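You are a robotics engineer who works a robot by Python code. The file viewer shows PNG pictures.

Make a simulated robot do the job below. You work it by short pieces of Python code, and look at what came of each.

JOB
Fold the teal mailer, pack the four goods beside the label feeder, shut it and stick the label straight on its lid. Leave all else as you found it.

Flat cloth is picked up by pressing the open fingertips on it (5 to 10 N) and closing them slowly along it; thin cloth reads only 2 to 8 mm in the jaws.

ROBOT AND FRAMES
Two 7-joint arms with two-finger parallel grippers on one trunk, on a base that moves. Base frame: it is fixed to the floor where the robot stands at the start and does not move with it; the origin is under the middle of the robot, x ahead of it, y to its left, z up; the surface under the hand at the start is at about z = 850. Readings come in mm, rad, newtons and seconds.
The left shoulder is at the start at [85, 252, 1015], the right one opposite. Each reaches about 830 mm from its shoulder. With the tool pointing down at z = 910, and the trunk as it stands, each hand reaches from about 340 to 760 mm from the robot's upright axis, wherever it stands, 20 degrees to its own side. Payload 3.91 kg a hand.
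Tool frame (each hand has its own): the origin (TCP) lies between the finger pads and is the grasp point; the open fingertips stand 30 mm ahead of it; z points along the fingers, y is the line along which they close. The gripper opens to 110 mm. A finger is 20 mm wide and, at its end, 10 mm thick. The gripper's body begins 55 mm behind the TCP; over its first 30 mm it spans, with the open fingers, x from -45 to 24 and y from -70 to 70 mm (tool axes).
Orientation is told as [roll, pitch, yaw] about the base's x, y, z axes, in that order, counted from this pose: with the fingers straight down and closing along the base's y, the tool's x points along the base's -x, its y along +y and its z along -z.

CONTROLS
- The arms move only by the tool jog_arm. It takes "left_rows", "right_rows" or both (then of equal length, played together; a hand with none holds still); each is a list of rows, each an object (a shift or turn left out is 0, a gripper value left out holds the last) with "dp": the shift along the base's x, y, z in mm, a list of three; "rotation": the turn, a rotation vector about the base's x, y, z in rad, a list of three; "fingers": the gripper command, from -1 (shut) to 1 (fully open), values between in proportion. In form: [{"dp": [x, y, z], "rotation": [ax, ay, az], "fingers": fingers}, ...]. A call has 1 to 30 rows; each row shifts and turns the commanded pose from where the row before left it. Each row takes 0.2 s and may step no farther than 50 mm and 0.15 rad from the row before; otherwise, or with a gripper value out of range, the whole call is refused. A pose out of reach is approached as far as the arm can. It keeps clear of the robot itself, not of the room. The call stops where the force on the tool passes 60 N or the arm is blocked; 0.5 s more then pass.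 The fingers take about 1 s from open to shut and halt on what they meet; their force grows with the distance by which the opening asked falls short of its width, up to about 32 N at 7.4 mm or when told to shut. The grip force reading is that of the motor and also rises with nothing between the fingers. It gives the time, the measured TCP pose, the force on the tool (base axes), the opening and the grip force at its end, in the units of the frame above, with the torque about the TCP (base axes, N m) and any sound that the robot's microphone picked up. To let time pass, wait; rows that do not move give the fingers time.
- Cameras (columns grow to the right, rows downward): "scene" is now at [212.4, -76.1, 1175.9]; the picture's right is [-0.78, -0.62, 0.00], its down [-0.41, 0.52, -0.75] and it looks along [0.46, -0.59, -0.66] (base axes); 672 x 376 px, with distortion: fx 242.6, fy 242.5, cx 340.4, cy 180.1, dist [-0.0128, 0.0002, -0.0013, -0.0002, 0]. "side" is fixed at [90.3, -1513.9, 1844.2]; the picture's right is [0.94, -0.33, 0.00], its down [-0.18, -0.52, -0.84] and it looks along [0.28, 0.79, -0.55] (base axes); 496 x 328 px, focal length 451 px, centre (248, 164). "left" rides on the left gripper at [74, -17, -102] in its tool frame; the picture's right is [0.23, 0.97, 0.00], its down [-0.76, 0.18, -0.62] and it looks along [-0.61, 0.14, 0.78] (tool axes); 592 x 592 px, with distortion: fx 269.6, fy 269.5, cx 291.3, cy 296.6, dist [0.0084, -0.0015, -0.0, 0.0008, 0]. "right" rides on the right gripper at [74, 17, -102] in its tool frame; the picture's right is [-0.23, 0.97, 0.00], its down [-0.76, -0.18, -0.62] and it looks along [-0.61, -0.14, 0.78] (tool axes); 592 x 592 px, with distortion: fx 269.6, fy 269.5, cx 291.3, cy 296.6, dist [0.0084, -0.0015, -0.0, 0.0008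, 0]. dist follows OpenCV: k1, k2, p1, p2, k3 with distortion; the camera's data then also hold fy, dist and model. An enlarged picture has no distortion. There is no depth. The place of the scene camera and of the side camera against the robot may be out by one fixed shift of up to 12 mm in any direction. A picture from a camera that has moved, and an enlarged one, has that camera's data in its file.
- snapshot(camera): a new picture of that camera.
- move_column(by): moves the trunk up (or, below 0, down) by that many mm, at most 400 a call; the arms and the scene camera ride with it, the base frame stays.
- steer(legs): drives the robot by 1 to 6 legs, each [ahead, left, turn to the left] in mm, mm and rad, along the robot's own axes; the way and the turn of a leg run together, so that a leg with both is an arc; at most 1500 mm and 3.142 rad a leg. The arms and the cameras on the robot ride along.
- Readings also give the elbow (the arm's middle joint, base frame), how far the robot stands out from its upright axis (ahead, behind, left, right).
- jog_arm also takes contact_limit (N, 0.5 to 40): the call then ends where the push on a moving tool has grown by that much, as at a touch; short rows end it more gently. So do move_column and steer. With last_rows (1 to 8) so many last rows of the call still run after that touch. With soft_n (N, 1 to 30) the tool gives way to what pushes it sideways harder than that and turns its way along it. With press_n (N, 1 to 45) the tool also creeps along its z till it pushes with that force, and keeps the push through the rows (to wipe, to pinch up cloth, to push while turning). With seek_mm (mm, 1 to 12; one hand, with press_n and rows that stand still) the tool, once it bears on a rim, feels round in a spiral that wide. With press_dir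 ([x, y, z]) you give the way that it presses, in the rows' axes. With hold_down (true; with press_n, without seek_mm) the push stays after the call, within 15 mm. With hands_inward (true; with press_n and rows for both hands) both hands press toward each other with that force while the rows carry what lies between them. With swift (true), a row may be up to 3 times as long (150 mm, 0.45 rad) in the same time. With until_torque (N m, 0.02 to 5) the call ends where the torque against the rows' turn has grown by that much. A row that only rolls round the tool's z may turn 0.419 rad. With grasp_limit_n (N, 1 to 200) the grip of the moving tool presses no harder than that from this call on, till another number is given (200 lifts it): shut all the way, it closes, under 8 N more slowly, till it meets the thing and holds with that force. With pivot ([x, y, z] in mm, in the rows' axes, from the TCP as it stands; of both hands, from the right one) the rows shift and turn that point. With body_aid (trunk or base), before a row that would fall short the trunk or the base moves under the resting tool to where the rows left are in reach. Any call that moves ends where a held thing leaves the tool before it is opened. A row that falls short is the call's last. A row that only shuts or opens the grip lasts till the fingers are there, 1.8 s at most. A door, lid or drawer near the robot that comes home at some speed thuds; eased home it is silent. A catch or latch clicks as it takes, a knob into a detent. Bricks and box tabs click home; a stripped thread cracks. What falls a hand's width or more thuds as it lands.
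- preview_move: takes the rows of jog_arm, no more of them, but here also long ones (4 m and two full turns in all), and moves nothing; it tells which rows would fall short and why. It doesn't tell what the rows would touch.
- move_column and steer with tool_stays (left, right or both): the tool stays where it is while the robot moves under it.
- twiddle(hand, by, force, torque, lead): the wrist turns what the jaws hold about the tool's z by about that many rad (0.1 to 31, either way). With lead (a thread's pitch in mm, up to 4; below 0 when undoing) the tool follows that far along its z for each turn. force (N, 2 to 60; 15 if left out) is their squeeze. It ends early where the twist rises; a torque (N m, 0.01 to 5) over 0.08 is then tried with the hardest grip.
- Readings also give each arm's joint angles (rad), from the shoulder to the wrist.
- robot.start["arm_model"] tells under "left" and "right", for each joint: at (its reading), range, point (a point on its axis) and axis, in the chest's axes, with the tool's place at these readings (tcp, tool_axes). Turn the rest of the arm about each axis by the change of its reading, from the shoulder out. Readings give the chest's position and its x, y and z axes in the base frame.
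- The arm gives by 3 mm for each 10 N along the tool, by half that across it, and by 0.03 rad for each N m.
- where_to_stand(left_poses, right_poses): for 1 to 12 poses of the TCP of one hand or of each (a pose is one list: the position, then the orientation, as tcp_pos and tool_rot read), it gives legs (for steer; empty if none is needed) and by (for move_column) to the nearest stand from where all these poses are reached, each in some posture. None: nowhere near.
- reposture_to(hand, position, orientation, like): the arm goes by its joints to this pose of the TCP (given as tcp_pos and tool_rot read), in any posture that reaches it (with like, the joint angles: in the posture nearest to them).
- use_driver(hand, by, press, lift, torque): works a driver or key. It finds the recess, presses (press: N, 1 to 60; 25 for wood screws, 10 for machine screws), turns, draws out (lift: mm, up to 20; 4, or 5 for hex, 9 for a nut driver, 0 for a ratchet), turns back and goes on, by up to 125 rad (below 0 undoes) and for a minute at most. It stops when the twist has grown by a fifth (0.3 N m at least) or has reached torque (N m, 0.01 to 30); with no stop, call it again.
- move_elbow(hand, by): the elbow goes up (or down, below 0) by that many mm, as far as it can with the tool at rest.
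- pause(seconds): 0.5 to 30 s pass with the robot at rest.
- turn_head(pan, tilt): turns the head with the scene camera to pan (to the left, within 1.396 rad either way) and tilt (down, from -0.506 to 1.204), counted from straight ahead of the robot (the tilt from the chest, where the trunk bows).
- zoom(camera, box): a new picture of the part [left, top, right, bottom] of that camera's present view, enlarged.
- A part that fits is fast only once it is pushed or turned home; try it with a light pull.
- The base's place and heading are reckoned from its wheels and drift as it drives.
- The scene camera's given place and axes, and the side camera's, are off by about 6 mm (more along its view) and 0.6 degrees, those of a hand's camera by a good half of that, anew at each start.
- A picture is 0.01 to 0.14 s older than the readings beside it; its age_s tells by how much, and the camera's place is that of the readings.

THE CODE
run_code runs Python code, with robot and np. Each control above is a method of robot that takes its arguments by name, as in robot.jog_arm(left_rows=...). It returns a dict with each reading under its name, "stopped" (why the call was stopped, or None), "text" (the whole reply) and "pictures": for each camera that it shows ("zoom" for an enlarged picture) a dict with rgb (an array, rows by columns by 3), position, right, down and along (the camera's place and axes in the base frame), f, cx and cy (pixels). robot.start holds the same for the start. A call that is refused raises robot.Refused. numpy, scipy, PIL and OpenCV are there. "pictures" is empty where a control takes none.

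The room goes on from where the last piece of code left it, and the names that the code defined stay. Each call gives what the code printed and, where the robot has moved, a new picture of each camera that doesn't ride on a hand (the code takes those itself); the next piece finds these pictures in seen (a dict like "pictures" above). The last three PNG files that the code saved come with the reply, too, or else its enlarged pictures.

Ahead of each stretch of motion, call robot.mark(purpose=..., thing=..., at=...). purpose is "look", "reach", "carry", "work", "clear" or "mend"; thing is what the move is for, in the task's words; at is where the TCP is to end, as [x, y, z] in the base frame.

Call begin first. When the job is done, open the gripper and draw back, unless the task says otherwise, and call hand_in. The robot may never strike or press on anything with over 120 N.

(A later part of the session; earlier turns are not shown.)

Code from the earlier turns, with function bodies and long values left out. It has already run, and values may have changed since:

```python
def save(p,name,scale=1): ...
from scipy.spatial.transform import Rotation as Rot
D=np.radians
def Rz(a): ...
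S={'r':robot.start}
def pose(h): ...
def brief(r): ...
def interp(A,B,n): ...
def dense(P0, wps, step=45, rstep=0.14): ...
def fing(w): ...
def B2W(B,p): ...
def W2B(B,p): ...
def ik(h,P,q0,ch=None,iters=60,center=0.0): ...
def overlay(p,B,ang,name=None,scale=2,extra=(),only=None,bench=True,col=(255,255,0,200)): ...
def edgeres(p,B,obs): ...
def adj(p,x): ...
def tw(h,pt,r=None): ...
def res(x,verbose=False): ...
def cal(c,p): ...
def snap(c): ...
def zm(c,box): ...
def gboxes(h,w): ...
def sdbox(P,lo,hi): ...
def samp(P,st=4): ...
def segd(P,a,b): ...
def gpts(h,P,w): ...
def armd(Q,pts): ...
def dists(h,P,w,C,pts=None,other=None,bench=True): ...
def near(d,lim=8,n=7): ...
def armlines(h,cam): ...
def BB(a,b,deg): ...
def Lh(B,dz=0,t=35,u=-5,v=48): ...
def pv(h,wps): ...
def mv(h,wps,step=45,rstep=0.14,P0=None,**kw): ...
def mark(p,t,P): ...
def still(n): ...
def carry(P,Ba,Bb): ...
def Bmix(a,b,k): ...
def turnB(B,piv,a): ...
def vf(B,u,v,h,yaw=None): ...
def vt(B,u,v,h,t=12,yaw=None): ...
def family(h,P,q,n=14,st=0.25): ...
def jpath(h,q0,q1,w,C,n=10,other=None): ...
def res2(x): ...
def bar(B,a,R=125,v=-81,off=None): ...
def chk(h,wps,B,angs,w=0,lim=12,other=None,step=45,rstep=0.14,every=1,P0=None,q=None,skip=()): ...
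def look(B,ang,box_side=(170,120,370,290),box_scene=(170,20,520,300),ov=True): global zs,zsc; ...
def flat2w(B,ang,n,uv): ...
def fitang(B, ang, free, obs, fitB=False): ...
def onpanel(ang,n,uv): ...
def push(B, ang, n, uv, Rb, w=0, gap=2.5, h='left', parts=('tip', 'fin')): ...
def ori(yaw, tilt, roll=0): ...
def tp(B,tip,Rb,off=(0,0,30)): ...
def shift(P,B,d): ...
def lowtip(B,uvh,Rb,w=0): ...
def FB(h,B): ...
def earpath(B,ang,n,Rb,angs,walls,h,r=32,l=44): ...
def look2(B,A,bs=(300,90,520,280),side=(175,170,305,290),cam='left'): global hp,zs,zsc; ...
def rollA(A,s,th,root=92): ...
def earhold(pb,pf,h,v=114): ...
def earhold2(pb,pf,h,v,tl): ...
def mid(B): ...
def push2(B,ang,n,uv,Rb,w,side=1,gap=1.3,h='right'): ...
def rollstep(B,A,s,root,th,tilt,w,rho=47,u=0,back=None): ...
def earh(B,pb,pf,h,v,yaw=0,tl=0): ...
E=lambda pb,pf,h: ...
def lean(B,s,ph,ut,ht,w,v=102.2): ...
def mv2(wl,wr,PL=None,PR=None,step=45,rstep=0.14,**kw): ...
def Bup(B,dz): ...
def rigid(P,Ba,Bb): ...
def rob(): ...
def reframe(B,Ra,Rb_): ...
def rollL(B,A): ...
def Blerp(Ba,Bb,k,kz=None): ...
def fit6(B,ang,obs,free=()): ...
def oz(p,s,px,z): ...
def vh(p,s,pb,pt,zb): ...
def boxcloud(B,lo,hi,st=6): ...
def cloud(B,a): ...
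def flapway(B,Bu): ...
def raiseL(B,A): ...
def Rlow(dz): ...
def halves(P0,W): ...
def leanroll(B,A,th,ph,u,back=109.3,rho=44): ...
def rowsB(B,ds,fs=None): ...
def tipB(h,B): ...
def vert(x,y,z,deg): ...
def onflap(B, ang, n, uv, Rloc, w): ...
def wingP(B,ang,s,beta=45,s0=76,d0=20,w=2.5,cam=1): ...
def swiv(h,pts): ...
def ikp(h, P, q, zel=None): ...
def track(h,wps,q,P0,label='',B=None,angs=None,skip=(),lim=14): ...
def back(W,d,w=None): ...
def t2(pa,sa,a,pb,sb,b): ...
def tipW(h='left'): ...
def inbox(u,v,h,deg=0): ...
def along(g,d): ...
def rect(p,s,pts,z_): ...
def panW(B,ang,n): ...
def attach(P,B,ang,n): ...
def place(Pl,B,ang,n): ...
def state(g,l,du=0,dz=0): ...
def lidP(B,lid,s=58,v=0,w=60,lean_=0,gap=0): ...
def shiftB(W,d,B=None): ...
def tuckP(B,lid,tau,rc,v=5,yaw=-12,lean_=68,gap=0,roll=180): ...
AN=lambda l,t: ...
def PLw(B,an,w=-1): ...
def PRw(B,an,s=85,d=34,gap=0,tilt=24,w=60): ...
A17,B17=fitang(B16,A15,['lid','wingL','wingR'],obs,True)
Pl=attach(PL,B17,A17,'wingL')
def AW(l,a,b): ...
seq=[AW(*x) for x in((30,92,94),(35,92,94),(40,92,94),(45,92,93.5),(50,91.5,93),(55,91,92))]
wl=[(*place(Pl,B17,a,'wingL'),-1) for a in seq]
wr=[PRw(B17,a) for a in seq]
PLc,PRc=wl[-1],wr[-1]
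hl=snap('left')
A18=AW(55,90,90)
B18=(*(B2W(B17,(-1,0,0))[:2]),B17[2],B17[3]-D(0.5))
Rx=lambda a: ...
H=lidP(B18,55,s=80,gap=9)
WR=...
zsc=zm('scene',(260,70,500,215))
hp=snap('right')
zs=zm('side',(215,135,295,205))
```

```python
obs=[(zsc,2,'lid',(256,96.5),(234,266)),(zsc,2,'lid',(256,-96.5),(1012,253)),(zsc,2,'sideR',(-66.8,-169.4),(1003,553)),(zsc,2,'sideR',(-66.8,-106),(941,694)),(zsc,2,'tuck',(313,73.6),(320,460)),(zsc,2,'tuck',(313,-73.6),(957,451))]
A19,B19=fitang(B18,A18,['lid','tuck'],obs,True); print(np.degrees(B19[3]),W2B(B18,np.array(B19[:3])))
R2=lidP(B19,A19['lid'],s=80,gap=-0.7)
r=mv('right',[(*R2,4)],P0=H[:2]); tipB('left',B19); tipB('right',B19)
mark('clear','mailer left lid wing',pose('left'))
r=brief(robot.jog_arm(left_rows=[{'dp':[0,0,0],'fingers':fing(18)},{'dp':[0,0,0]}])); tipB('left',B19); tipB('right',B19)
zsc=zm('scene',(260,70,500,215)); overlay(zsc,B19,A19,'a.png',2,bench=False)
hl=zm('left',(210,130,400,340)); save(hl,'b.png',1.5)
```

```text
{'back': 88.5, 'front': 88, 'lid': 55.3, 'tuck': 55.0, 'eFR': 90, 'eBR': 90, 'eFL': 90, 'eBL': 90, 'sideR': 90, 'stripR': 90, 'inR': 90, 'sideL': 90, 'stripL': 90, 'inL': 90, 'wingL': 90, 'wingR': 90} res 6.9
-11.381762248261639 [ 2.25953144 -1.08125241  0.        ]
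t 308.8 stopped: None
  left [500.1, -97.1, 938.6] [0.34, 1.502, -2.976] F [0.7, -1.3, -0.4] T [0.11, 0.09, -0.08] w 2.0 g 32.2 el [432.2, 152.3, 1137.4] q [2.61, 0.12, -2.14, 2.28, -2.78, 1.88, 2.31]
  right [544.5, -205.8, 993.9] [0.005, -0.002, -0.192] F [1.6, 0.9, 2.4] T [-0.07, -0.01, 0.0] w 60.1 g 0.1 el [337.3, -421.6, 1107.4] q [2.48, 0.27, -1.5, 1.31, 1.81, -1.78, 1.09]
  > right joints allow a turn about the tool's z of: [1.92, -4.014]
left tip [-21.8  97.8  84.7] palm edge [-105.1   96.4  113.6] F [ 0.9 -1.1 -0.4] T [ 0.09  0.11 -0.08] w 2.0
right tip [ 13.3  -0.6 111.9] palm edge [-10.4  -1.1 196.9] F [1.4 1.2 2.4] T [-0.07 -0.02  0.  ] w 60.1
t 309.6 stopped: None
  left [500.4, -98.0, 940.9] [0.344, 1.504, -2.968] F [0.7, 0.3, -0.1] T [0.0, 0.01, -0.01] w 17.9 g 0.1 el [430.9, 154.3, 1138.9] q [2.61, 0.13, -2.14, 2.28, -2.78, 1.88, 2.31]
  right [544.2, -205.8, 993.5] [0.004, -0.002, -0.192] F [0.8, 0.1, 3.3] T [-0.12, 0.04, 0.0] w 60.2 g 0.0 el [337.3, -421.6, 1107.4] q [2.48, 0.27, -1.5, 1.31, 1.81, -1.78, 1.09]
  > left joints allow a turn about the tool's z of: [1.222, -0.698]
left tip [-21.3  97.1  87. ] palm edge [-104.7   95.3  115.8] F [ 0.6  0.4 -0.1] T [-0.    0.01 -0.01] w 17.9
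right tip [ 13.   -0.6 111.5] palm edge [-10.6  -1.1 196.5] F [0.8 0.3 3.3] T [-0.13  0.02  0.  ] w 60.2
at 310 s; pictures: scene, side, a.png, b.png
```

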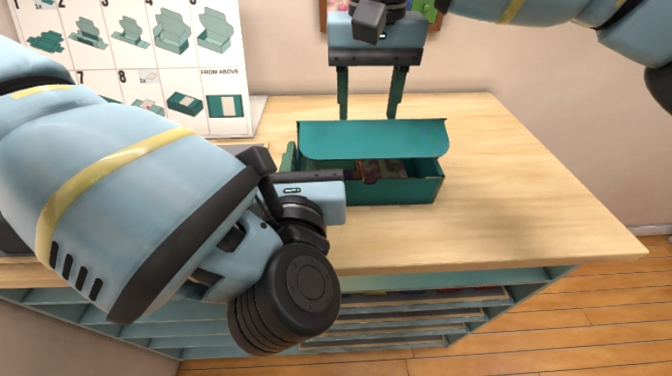

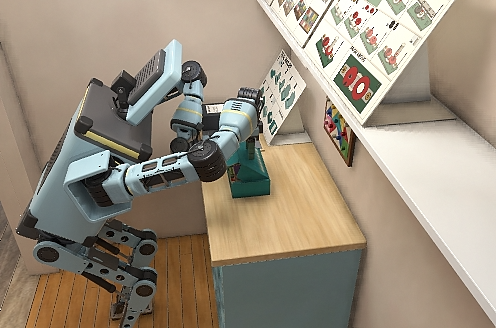

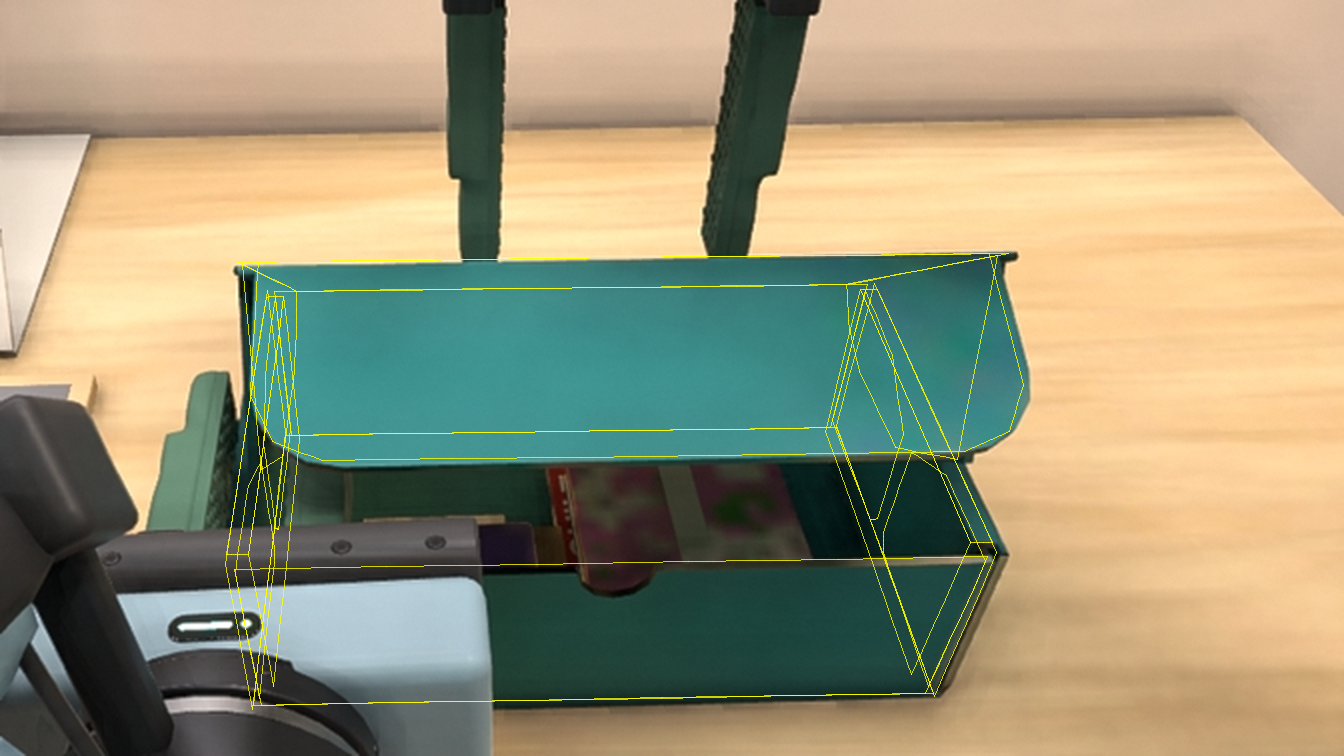

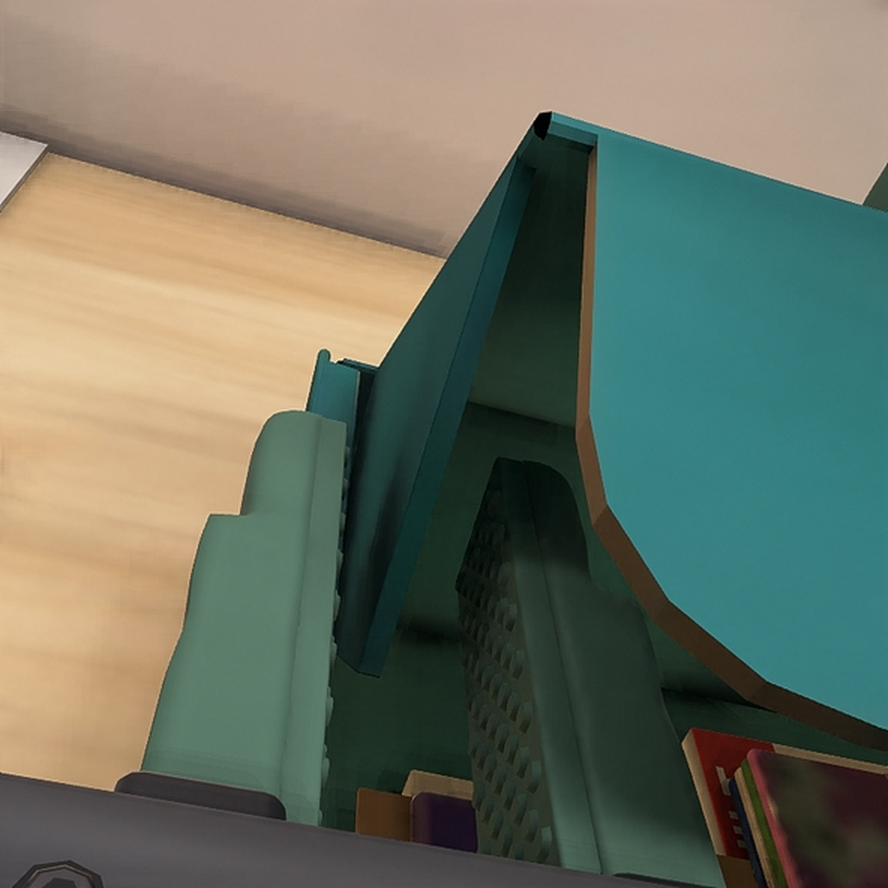

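```python
B20=(*(B2W(B19,(-0.8,-0.3,0))[:2]),B19[2],B19[3]); A20={**A19,'lid':55.6}
AN=lambda l,t:{**A20,'lid':l,'tuck':t}
PL=pose('left')
WL=[(PL[0]+Rz(B20[3])@[-14,3,0],PL[1],18),(*tp(B20,(-66,100,88),ori(-2,82,180)),18),(*tp(B20,(-110,78,100),ori(-7,75,180)),10),(*tp(B20,(-116,45,130),ori(-12,69,180)),0),(*tp(B20,(-95,14,143),ori(-14,66,180)),0),tuckP(B20,55.6,55,40,gap=5,yaw=-14,lean_=66)]
q=chk('left',WL,B20,A20,w=18,lim=20,other=('right',pose('right'),60))
seqT=[(55.6,55,41),(56,68,41),(56.5,81,42),(57.5,94,43),(59,105,43),(62,107,43),(66,105,40),(70,102,32),(73,100,26)]
WT=[tuckP(B20,*s,yaw=-14,lean_=66) for s in seqT]; RT=[lidP(B20,s[0],s=80) for s in seqT]
P0=WL[-1][:2]; qr=np.array(S['r']['right_joint angles'])
for s,W,Rr in zip(seqT,WT,RT):
    print(s,end=' '); q=chk('left',[W],B20,AN(*s[:2]),w=0,lim=25,P0=P0,q=q,other=('right',Rr[:2],60)); P0=W[:2]
    ql,e,pl=ik('left',W[:2],q); qr,e2,pr=ik('right',Rr[:2],qr)
    print('   arms',np.round(W2B(B20,pl[5])),np.round(W2B(B20,pr[5])),np.round(W2B(B20,pr[3])),near(dists('right',Rr[:2],60,cloud(B20,AN(*s[:2])),pr,('left',W[:2],0)),45,5))
print(pv('left',WL+WT))
```

```text
1 [-35. 100.  87.] q [2.6, 0.1, -2.1, 2.3, -2.8, 1.9, 2.3]  tip+/wingL:4 tip-/wingL:13 fin+/wingL:13 tip-/stripL:14 tip-/sideL:14 fin-/sideL:14
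2 [-66. 100.  88.] q [2.6, 0.1, -2.1, 2.4, -2.7, 1.9, 2.3]  tip-/sideL:15 tip-/stripL:16 tip+/front:16 tip-/front:17 fin+/tuck:17 tip+/stripL:18
3 [-88.  89.  94.] q [2.7, 0.1, -2.0, 2.5, -2.6, 1.9, 2.3]  tip+/tuck:14 tip-/tuck:19
4 [-110.   78.  100.] q [2.5, 0.2, -1.8, 2.5, -2.6, 2.0, 2.1] ERR9 tip+/tuck:20
5 [-113.   61.  115.] q [2.5, 0.2, -1.7, 2.5, -2.5, 1.9, 2.0]  tip-/tuck:19
6 [-116.   45.  130.] q [2.5, 0.2, -1.6, 2.5, -2.4, 1.9, 1.9]  
7 [-95.  14. 143.] q [2.5, 0.2, -1.6, 2.3, -2.4, 1.7, 1.8]  tip-/tuck:16 tip+/tuck:17
8 [-79.   5. 136.] q [2.5, 0.2, -1.6, 2.3, -2.4, 1.7, 1.8]  tip-/tuck:4 tip+/tuck:4 fin-/tuck:20
(55.6, 55, 41) 1 [-78.   5. 131.] q [2.5, 0.2, -1.6, 2.3, -2.4, 1.7, 1.8]  tip-/tuck:-0 tip+/tuck:-0 fin-/tuck:15 fin+/tuck:18
   arms [-273.   54.  220.] [ 12.   0. 329.] [-149. -253.  257.] tip-/lid:-0 tip+/lid:-0 fin-/lid:19 fin+/lid:19 fin+/tuck:37
(56, 68, 41) 1 [-75.   5. 119.] q [2.5, 0.2, -1.6, 2.3, -2.4, 1.7, 1.8]  tip-/tuck:-1 tip+/tuck:1 fin-/tuck:18 fin+/tuck:21
   arms [-270.   54.  209.] [ 12.   0. 329.] [-149. -253.  257.] tip-/lid:-0 tip+/lid:-0 fin+/lid:19 fin-/lid:19 fin+/tuck:38
(56.5, 81, 42) 1 [-70.   5. 108.] q [2.5, 0.2, -1.7, 2.3, -2.5, 1.7, 1.8]  tip-/tuck:0 tip+/tuck:1 fin-/tuck:21 fin+/tuck:24
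   arms [-265.   54.  198.] [ 11.   0. 328.] [-149. -254.  257.] tip+/lid:-0 tip-/lid:-0 fin+/lid:19 fin-/lid:19 fin+/tuck:38
(57.5, 94, 43) 1 [-63.   5.  98.] q [2.5, 0.2, -1.7, 2.2, -2.5, 1.7, 1.8]  tip-/tuck:0 tip+/tuck:2 fin-/tuck:23
   arms [-258.   54.  187.] [ 10.   0. 327.] [-149. -255.  256.] tip-/lid:-0 tip+/lid:-0 fin+/lid:19 fin-/lid:19 fin-/tuck:38
(59, 105, 43) 1 [-57.   5.  90.] q [2.4, 0.2, -1.7, 2.2, -2.5, 1.6, 1.8]  tip-/tuck:0 tip+/tuck:2 tip+/front:19 tip-/front:20 fin-/tuck:23
   arms [-252.   54.  180.] [  9.   0. 325.] [-149. -256.  256.] tip-/lid:-0 tip+/lid:-0 fin+/lid:20 fin-/lid:20 cam/o_cam:37
(62, 107, 43) 1 [-58.   5.  83.] q [2.4, 0.2, -1.7, 2.2, -2.6, 1.6, 1.9]  tip-/tuck:0 tip+/tuck:2 tip+/front:12 tip-/front:13 fin-/tuck:22 fin-/front:25
   arms [-253.   54.  173.] [  7.   0. 322.] [-149. -258.  254.] tip+/lid:-1 tip-/lid:-1 fin+/lid:21 fin-/lid:21 cam/o_cam:36
(66, 105, 40) 1 [-60.   5.  78.] q [2.4, 0.2, -1.7, 2.2, -2.6, 1.7, 1.9]  tip-/tuck:-0 tip+/tuck:2 tip+/front:7 tip-/front:7 fin-/tuck:22 fin-/front:22
   arms [-255.   54.  168.] [  4.  -0. 317.] [-149. -260.  252.] tip+/lid:-0 tip-/lid:-0 fin+/lid:21 fin-/lid:21 cam/o_cam:35
(70, 102, 32) 1 [-62.   5.  78.] q [2.4, 0.2, -1.7, 2.2, -2.6, 1.7, 1.9]  tip-/tuck:-0 tip+/tuck:2 tip+/front:6 tip-/front:6 fin-/tuck:22 tip-/lid:22
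   arms [-257.   54.  167.] [  1.  -0. 312.] [-149. -262.  249.] tip+/lid:-0 tip-/lid:-0 fin-/lid:22 fin+/lid:22 cam/o_cam:34
(73, 100, 26) 1 [-63.   5.  77.] q [2.4, 0.2, -1.7, 2.2, -2.6, 1.7, 1.9]  tip-/tuck:0 tip+/tuck:3 tip+/front:6 tip-/front:6 tip-/lid:16 tip+/lid:17
   arms [-258.   54.  167.] [ -0.  -0. 308.] [-149. -264.  248.] tip+/lid:-0 tip-/lid:-0 fin+/lid:23 fin-/lid:23 cam/o_cam:34
left hand would fall short: row 3, 4 (row 3: joint 4 at its end (1 is at the shoulder); short by 11.0 mm and 0.035 rad; another posture of the arm reaches the last pose; with body_aid the robot looks for a place from which the rows are in reach)
at 310 s; pictures: scene, side
```

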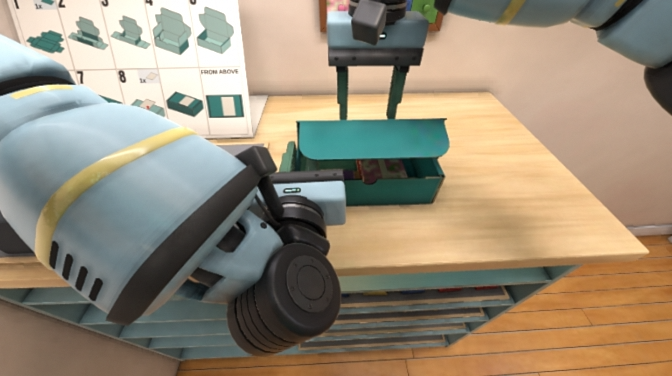

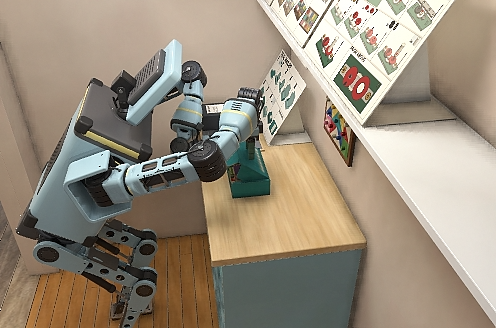

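```python
WL=[(PL[0]+Rz(B20[3])@[-14,2.5,0],PL[1],18),(*tp(B20,(-66,99,88),ori(-1,83,180)),18),(*tp(B20,(-88,55,90),ori(-3,80,180)),10),(*tp(B20,(-110,20,103),ori(-6,75,180)),0),(*tp(B20,(-112,8,131),ori(-9,69,180)),0),(*tp(B20,(-94,4,143),ori(-10,66,180)),0),tuckP(B20,55.6,55,40,v=2,gap=5,yaw=-10,lean_=66)]
q=chk('left',WL,B20,A20,w=18,lim=20,other=('right',pose('right'),60))
WT=[tuckP(B20,*s,v=2,yaw=-10,lean_=66) for s in seqT]
print(pv('left',WL+WT))
```

```text
1 [-35. 100.  87.] q [2.6, 0.1, -2.1, 2.3, -2.8, 1.9, 2.3]  tip+/wingL:5 tip-/wingL:13 fin+/wingL:13 tip-/stripL:14 tip-/sideL:14 fin-/sideL:14
2 [-66.  99.  88.] q [2.6, 0.1, -2.1, 2.4, -2.7, 1.9, 2.3]  tip-/sideL:15 tip-/stripL:15 tip+/front:16 tip-/front:16 fin+/tuck:17 tip-/inL:17
3 [-77.  77.  89.] q [2.6, 0.1, -2.0, 2.4, -2.6, 2.0, 2.3]  tip+/tuck:18 fin+/tuck:18 tip-/tuck:19 tip-/front:20
4 [-88.  55.  90.] q [2.6, 0.0, -2.0, 2.4, -2.6, 2.0, 2.3]  tip-/tuck:18 tip+/tuck:18
5 [-110.   20.  103.] q [2.6, -0.0, -1.8, 2.3, -2.5, 1.9, 2.2]  tip-/tuck:17 tip+/tuck:18
6 [-112.    8.  131.] q [2.7, 0.0, -1.7, 2.3, -2.3, 1.8, 2.1]  
7 [-94.   4. 143.] q [2.7, 0.1, -1.6, 2.2, -2.3, 1.7, 2.0]  tip-/tuck:16 tip+/tuck:17
8 [-78.   2. 135.] q [2.6, 0.1, -1.7, 2.2, -2.3, 1.7, 2.0]  tip-/tuck:4 tip+/tuck:4
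left hand would fall short: row 4, 5 (row 4: the arm would meet the robot's body; short by 18.0 mm and 0.052 rad; another posture of the arm reaches the last pose; with body_aid the robot looks for a place from which the rows are in reach)
at 310 s; pictures: scene, side
```

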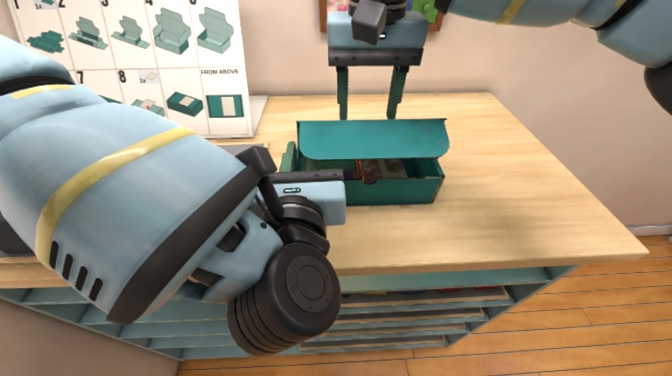

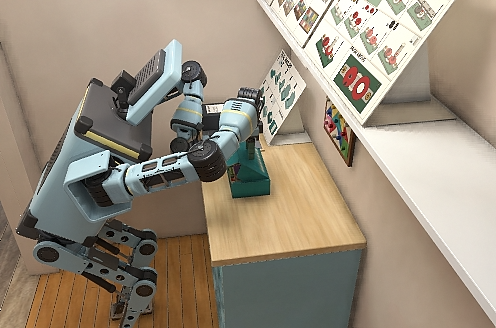

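```python
WL=[(PL[0]+Rz(B20[3])@[-14,2.5,0],PL[1],18),(*tp(B20,(-63,101,88),ori(-1,82,180)),18),(*tp(B20,(-66,122,110),ori(-3,74,180)),0),(*tp(B20,(-68,116,148),ori(-6,66,180)),0),(*tp(B20,(-78,60,150),ori(-11,65,180)),0),(*tp(B20,(-80,14,143),ori(-14,66,180)),0),tuckP(B20,55.6,55,40,v=4,gap=5,yaw=-14,lean_=66)]
q=chk('left',WL,B20,A20,w=18,lim=20,other=('right',pose('right'),60))
WT=[tuckP(B20,*s,v=4,yaw=-14,lean_=66) for s in seqT]
print(pv('left',WL+WT))
```

```text
1 [-35. 100.  87.] q [2.6, 0.1, -2.1, 2.3, -2.8, 1.9, 2.3]  tip+/wingL:5 tip-/wingL:13 fin+/wingL:13 tip-/stripL:14 tip-/sideL:14 fin-/sideL:14
2 [-63. 101.  88.] q [2.6, 0.1, -2.1, 2.4, -2.7, 1.9, 2.3]  tip-/sideL:15 tip-/stripL:15 tip+/front:16 fin+/tuck:17 tip+/stripL:17 tip+/inL:17
3 [-64. 111.  99.] q [2.7, 0.2, -2.0, 2.5, -2.6, 1.8, 2.2]  fin+/tuck:13 tip+/tuck:17
4 [-66. 122. 110.] q [2.7, 0.3, -2.0, 2.5, -2.5, 1.7, 2.2]  
5 [-67. 119. 129.] q [2.8, 0.4, -1.9, 2.5, -2.4, 1.6, 2.1]  tip+/tuck:18
6 [-68. 116. 148.] q [2.8, 0.4, -1.8, 2.4, -2.3, 1.5, 2.0]  
7 [-73.  88. 149.] q [2.8, 0.4, -1.8, 2.4, -2.2, 1.5, 2.0]  tip-/tuck:15 tip+/tuck:15
8 [-78.  60. 150.] q [2.8, 0.3, -1.8, 2.4, -2.2, 1.5, 2.0]  tip-/tuck:17 tip+/tuck:18
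9 [-79.  37. 146.] q [2.8, 0.2, -1.8, 2.3, -2.3, 1.5, 2.0]  tip-/tuck:14 tip+/tuck:15
10 [-80.  14. 143.] q [2.8, 0.2, -1.8, 2.3, -2.3, 1.5, 2.0]  tip-/tuck:11 tip+/tuck:12
11 [-79.   4. 136.] q [2.8, 0.1, -1.8, 2.3, -2.3, 1.5, 2.0]  tip-/tuck:4 tip+/tuck:4 fin-/tuck:20
every row is in reach
at 310 s; pictures: scene, side
```

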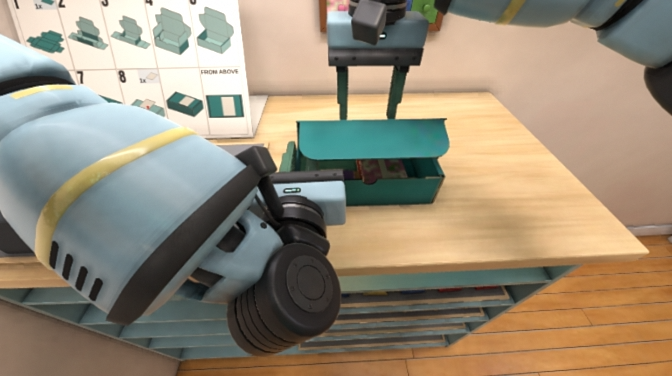

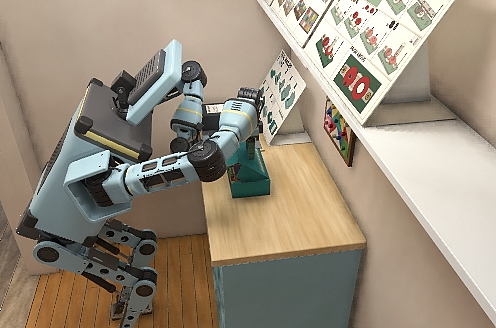

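```python
WL[2]=shiftB(WL[2],(0,3,-4),B20)
mark('reach','mailer tuck flap',WL[-1])
r=mv('left',WL,P0=PL); tipB('left',B20); tipB('right',B20)
look2(B20,A20,bs=(260,70,500,215),side=(215,135,295,205),cam='left')
```

```text
t 312.2 stopped: None
  left [430.8, -170.3, 997.7] [0.0, 1.157, 2.7] F [-1.7, -1.0, 1.7] T [-0.02, -0.02, -0.02] w 0.0 g 23.6 el [419.7, 158.3, 1165.8] q [2.67, 0.16, -1.7, 2.26, -2.34, 1.59, 1.95]
  right [545.4, -203.7, 992.1] [0.004, -0.002, -0.194] F [0.6, -0.2, 1.1] T [-0.05, 0.04, 0.01] w 60.3 g 0.7 el [337.3, -421.6, 1107.4] q [2.47, 0.27, -1.5, 1.31, 1.81, -1.78, 1.09]
  > left joints allow a turn about the tool's z of: [5.061, -1.745]
left tip [-77.8   5.3 133.6] palm edge [-144.1   21.8  189.3] F [-1.5 -1.3  1.7] T [-0.02 -0.02 -0.02] w 0.0
right tip [ 14.6   1.9 110.1] palm edge [ -9.1   1.5 195.1] F [ 0.6 -0.1  1.1] T [-0.06  0.03  0.01] w 60.3
at 312 s; pictures: scene, side, a.png, b.png, c.png
```

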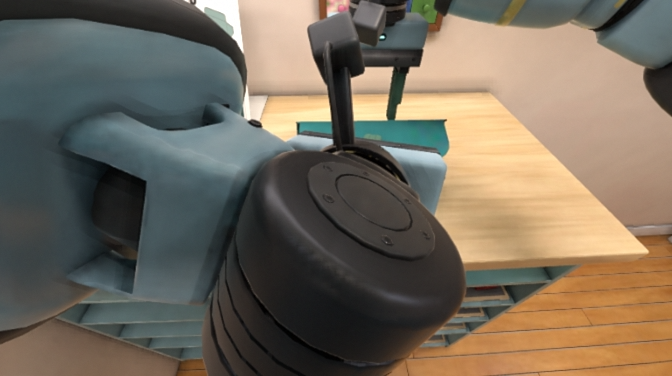

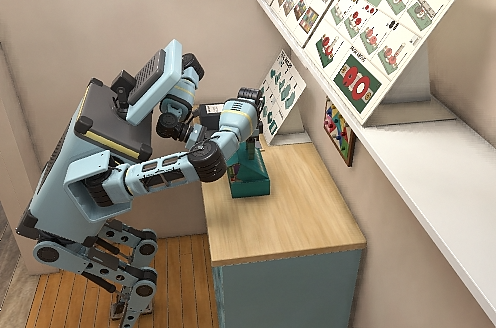

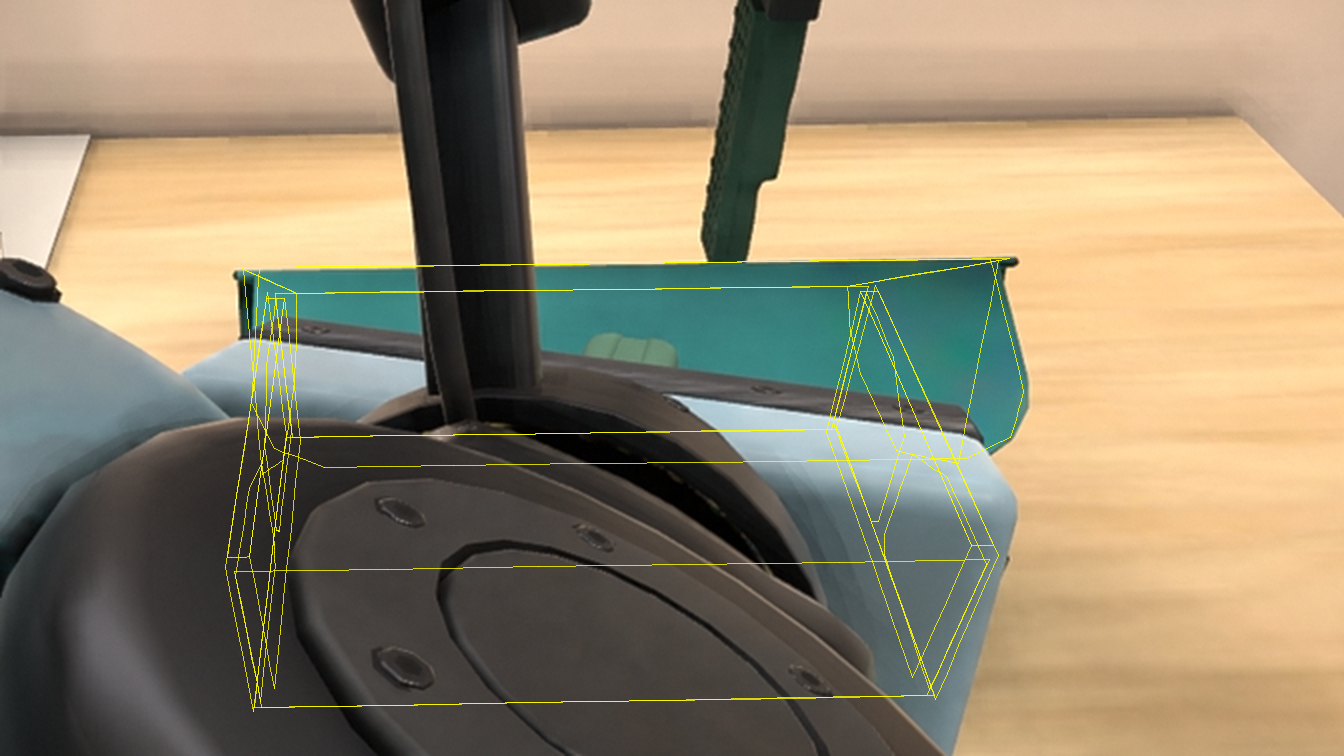

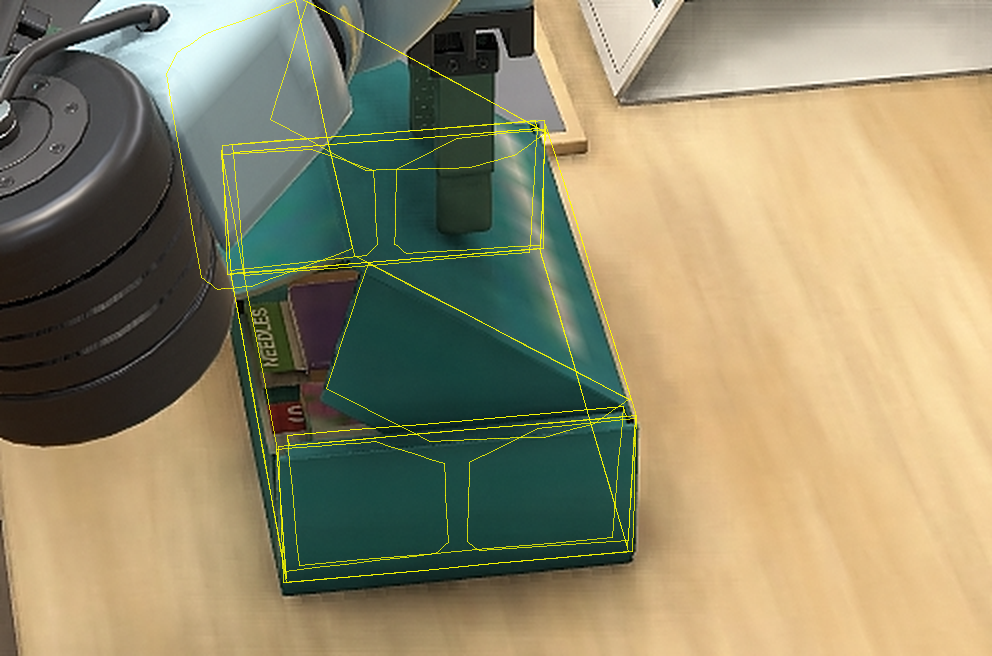

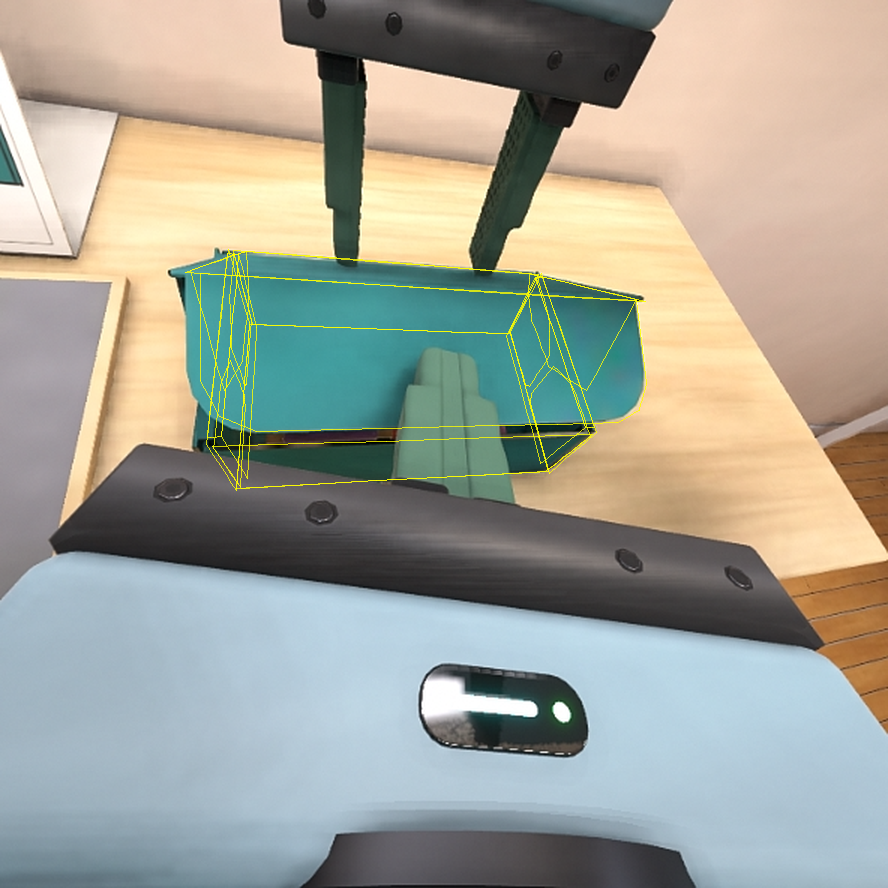

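```python
PL=pose('left'); PR=pose('right')
RT=[lidP(B20,max(s[0],56.2),s=79,v=1) for s in seqT]
wl=[(*w[:2],-1,8) for w in WT[:5]]; 
n=len(dense(PL,wl)); 
# keep both hands in step
wl2=[];wr2=[];A=PL;Ar=PR
for w,rr in zip(wl,RT[:5]):
    k=len(dense(A,[w])); wl2+=[(*x[:2],-1) for x in interp(A,w,k)]; wr2+=[(*x[:2],60) for x in interp(Ar,rr,k)]; A=w;Ar=rr
print(len(wl2))
mark('work','mailer tuck flap',WT[4])
r=mv2(wl2,wr2,PL=PL,PR=PR); tipB('left',B20); tipB('right',B20)
PLc,PRc=wl2[-1],wr2[-1]
look2(B20,AN(59,105),bs=(260,70,500,215),side=(215,135,295,205),cam='left')
```

```text
9
t 314.5 stopped: None
  left [448.5, -175.7, 955.4] [0.006, 1.152, 2.704] F [-0.3, -0.1, 1.7] T [-0.03, -0.05, 0.01] w 0.0 g 23.8 el [431.9, 154.3, 1139.4] q [2.59, 0.14, -1.81, 2.22, -2.46, 1.55, 1.98]
  right [538.7, -204.7, 986.7] [0.002, -0.004, -0.204] F [-0.1, 0.3, 0.8] T [0.02, 0.0, 0.0] w 60.2 g 0.0 el [332.9, -427.4, 1110.1] q [2.48, 0.29, -1.52, 1.35, 1.83, -1.75, 1.12]
  > left joints allow a turn about the tool's z of: [5.236, -1.571]
  > right joints allow a turn about the tool's z of: [1.92, -4.014]
left tip [-59.4   3.5  91.2] palm edge [-125.5   20.1  147.2] F [-0.3 -0.2  1.7] T [-0.02 -0.05  0.01] w 0.0
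right tip [  8.3  -0.4 104.7] palm edge [-15.6  -0.5 189.6] F [-0.2  0.3  0.8] T [0.02 0.   0.  ] w 60.2
at 314 s; pictures: scene, side, a.png, b.png, c.png
```

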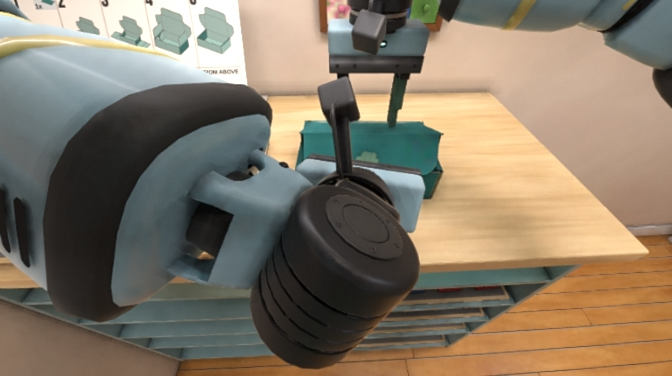

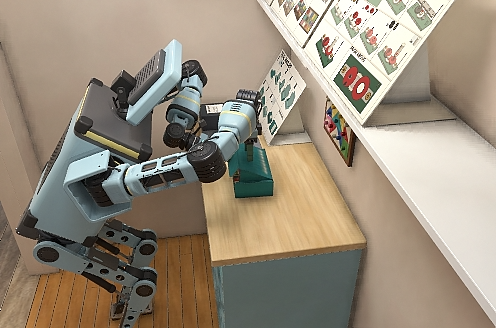

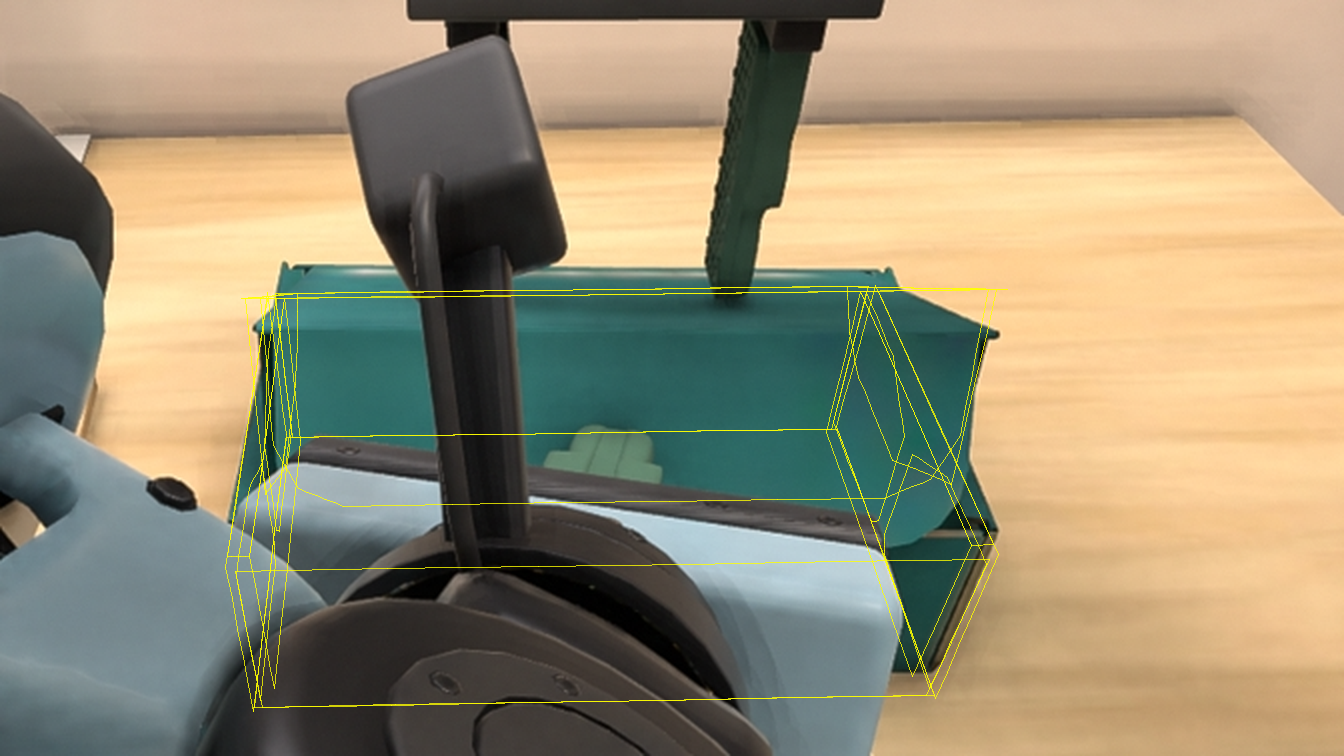

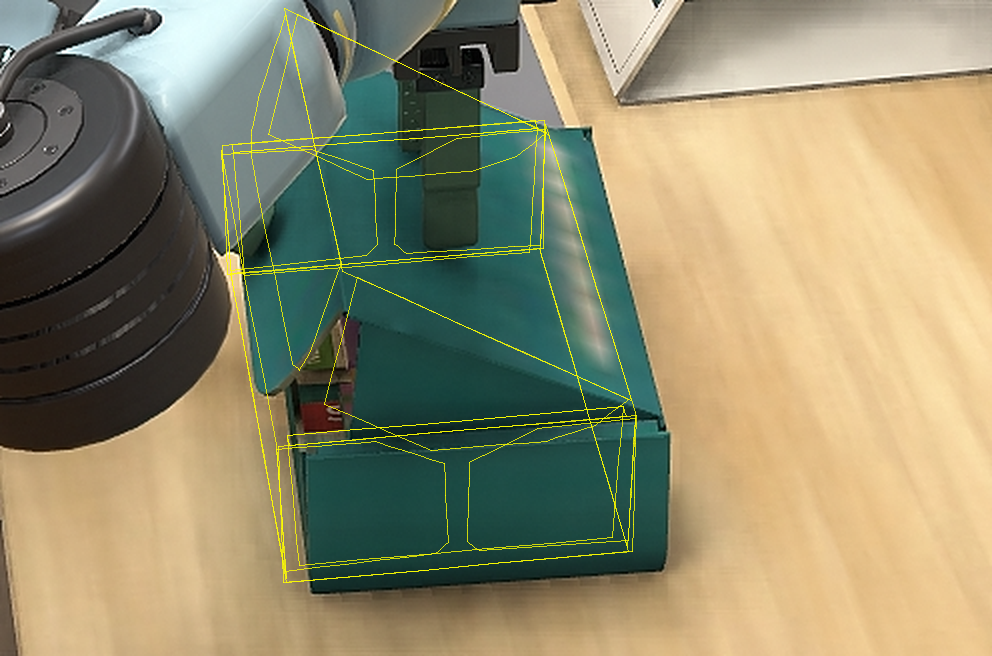

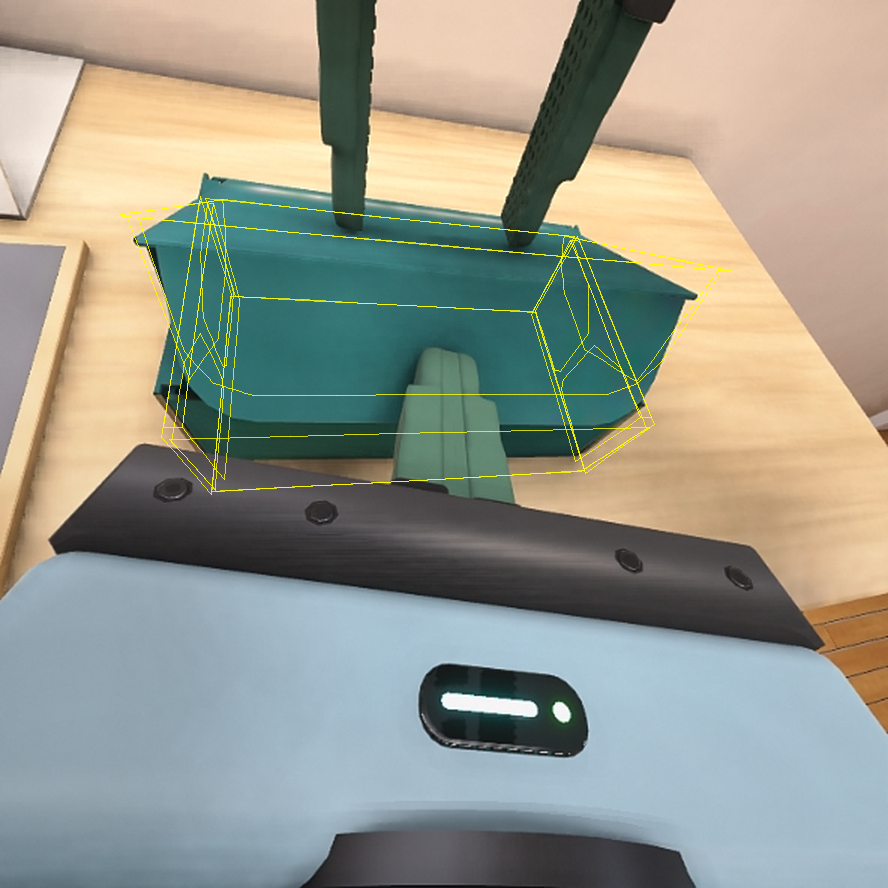

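```python
obs=[(zsc,2,'lid',(256,96.5),(255,329)),(zsc,2,'lid',(256,-96.5),(996,334)),(zsc,2,'sideR',(-66.8,-169.4),(996,532)),(zsc,2,'sideR',(-66.8,-106),(932,671)),(zsc,2,'sideL',(66.8,169.4),(285,263)),(zsc,2,'sideR',(66.8,-169.4),(888,269)),
(zsc,2,'tuck',(313,-73.6),(893,545)),(zsc,2,'tuck',(295.2,-91),(966,480))]
A21,B21=fitang(B20,AN(66,80),['lid','tuck'],obs,True); print(np.degrees(B21[3]),W2B(B20,np.array(B21[:3])))
overlay(zsc,B21,A21,'a.png',2,bench=False); overlay(zs,B21,A21,'b.png',2,bench=False); overlay(hp,B21,A21,'c.png',1.5,bench=False)
tipB('left',B21); tipB('right',B21)
print('hinge',onpanel(A21,'tuck',(256,0))[0].round(1),'edge',onpanel(A21,'tuck',(313,0))[0].round(1))
for h,w in(('left',0),('right',60)): print(h,near(dists(h,pose(h),w,cloud(B21,A21)),12,8))
```

```text
{'back': 88.5, 'front': 88, 'lid': 66.4, 'tuck': 81.6, 'eFR': 90, 'eBR': 90, 'eFL': 90, 'eBL': 90, 'sideR': 90, 'stripR': 90, 'inR': 90, 'sideL': 90, 'stripL': 90, 'inL': 90, 'wingL': 90, 'wingR': 90} res 3.7
-13.120079135890856 [13.27277003 -3.7024751   0.        ]
left tip [-72.9   5.   91.2] palm edge [-139.4   19.6  147.2] F [-0.3 -0.2  1.7] T [-0.02 -0.06  0.01] w 0.0
right tip [ -5.1   3.1 104.7] palm edge [-28.9   2.4 189.6] F [-0.2  0.3  0.8] T [0.02 0.   0.  ] w 60.2
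hinge [-48.7   0.  117.1] edge [-80.2   0.   69.5]
left tip-/tuck:3 tip+/tuck:4
right tip+/lid:3 tip-/lid:3
at 314 s; pictures: a.png, b.png, c.png
```

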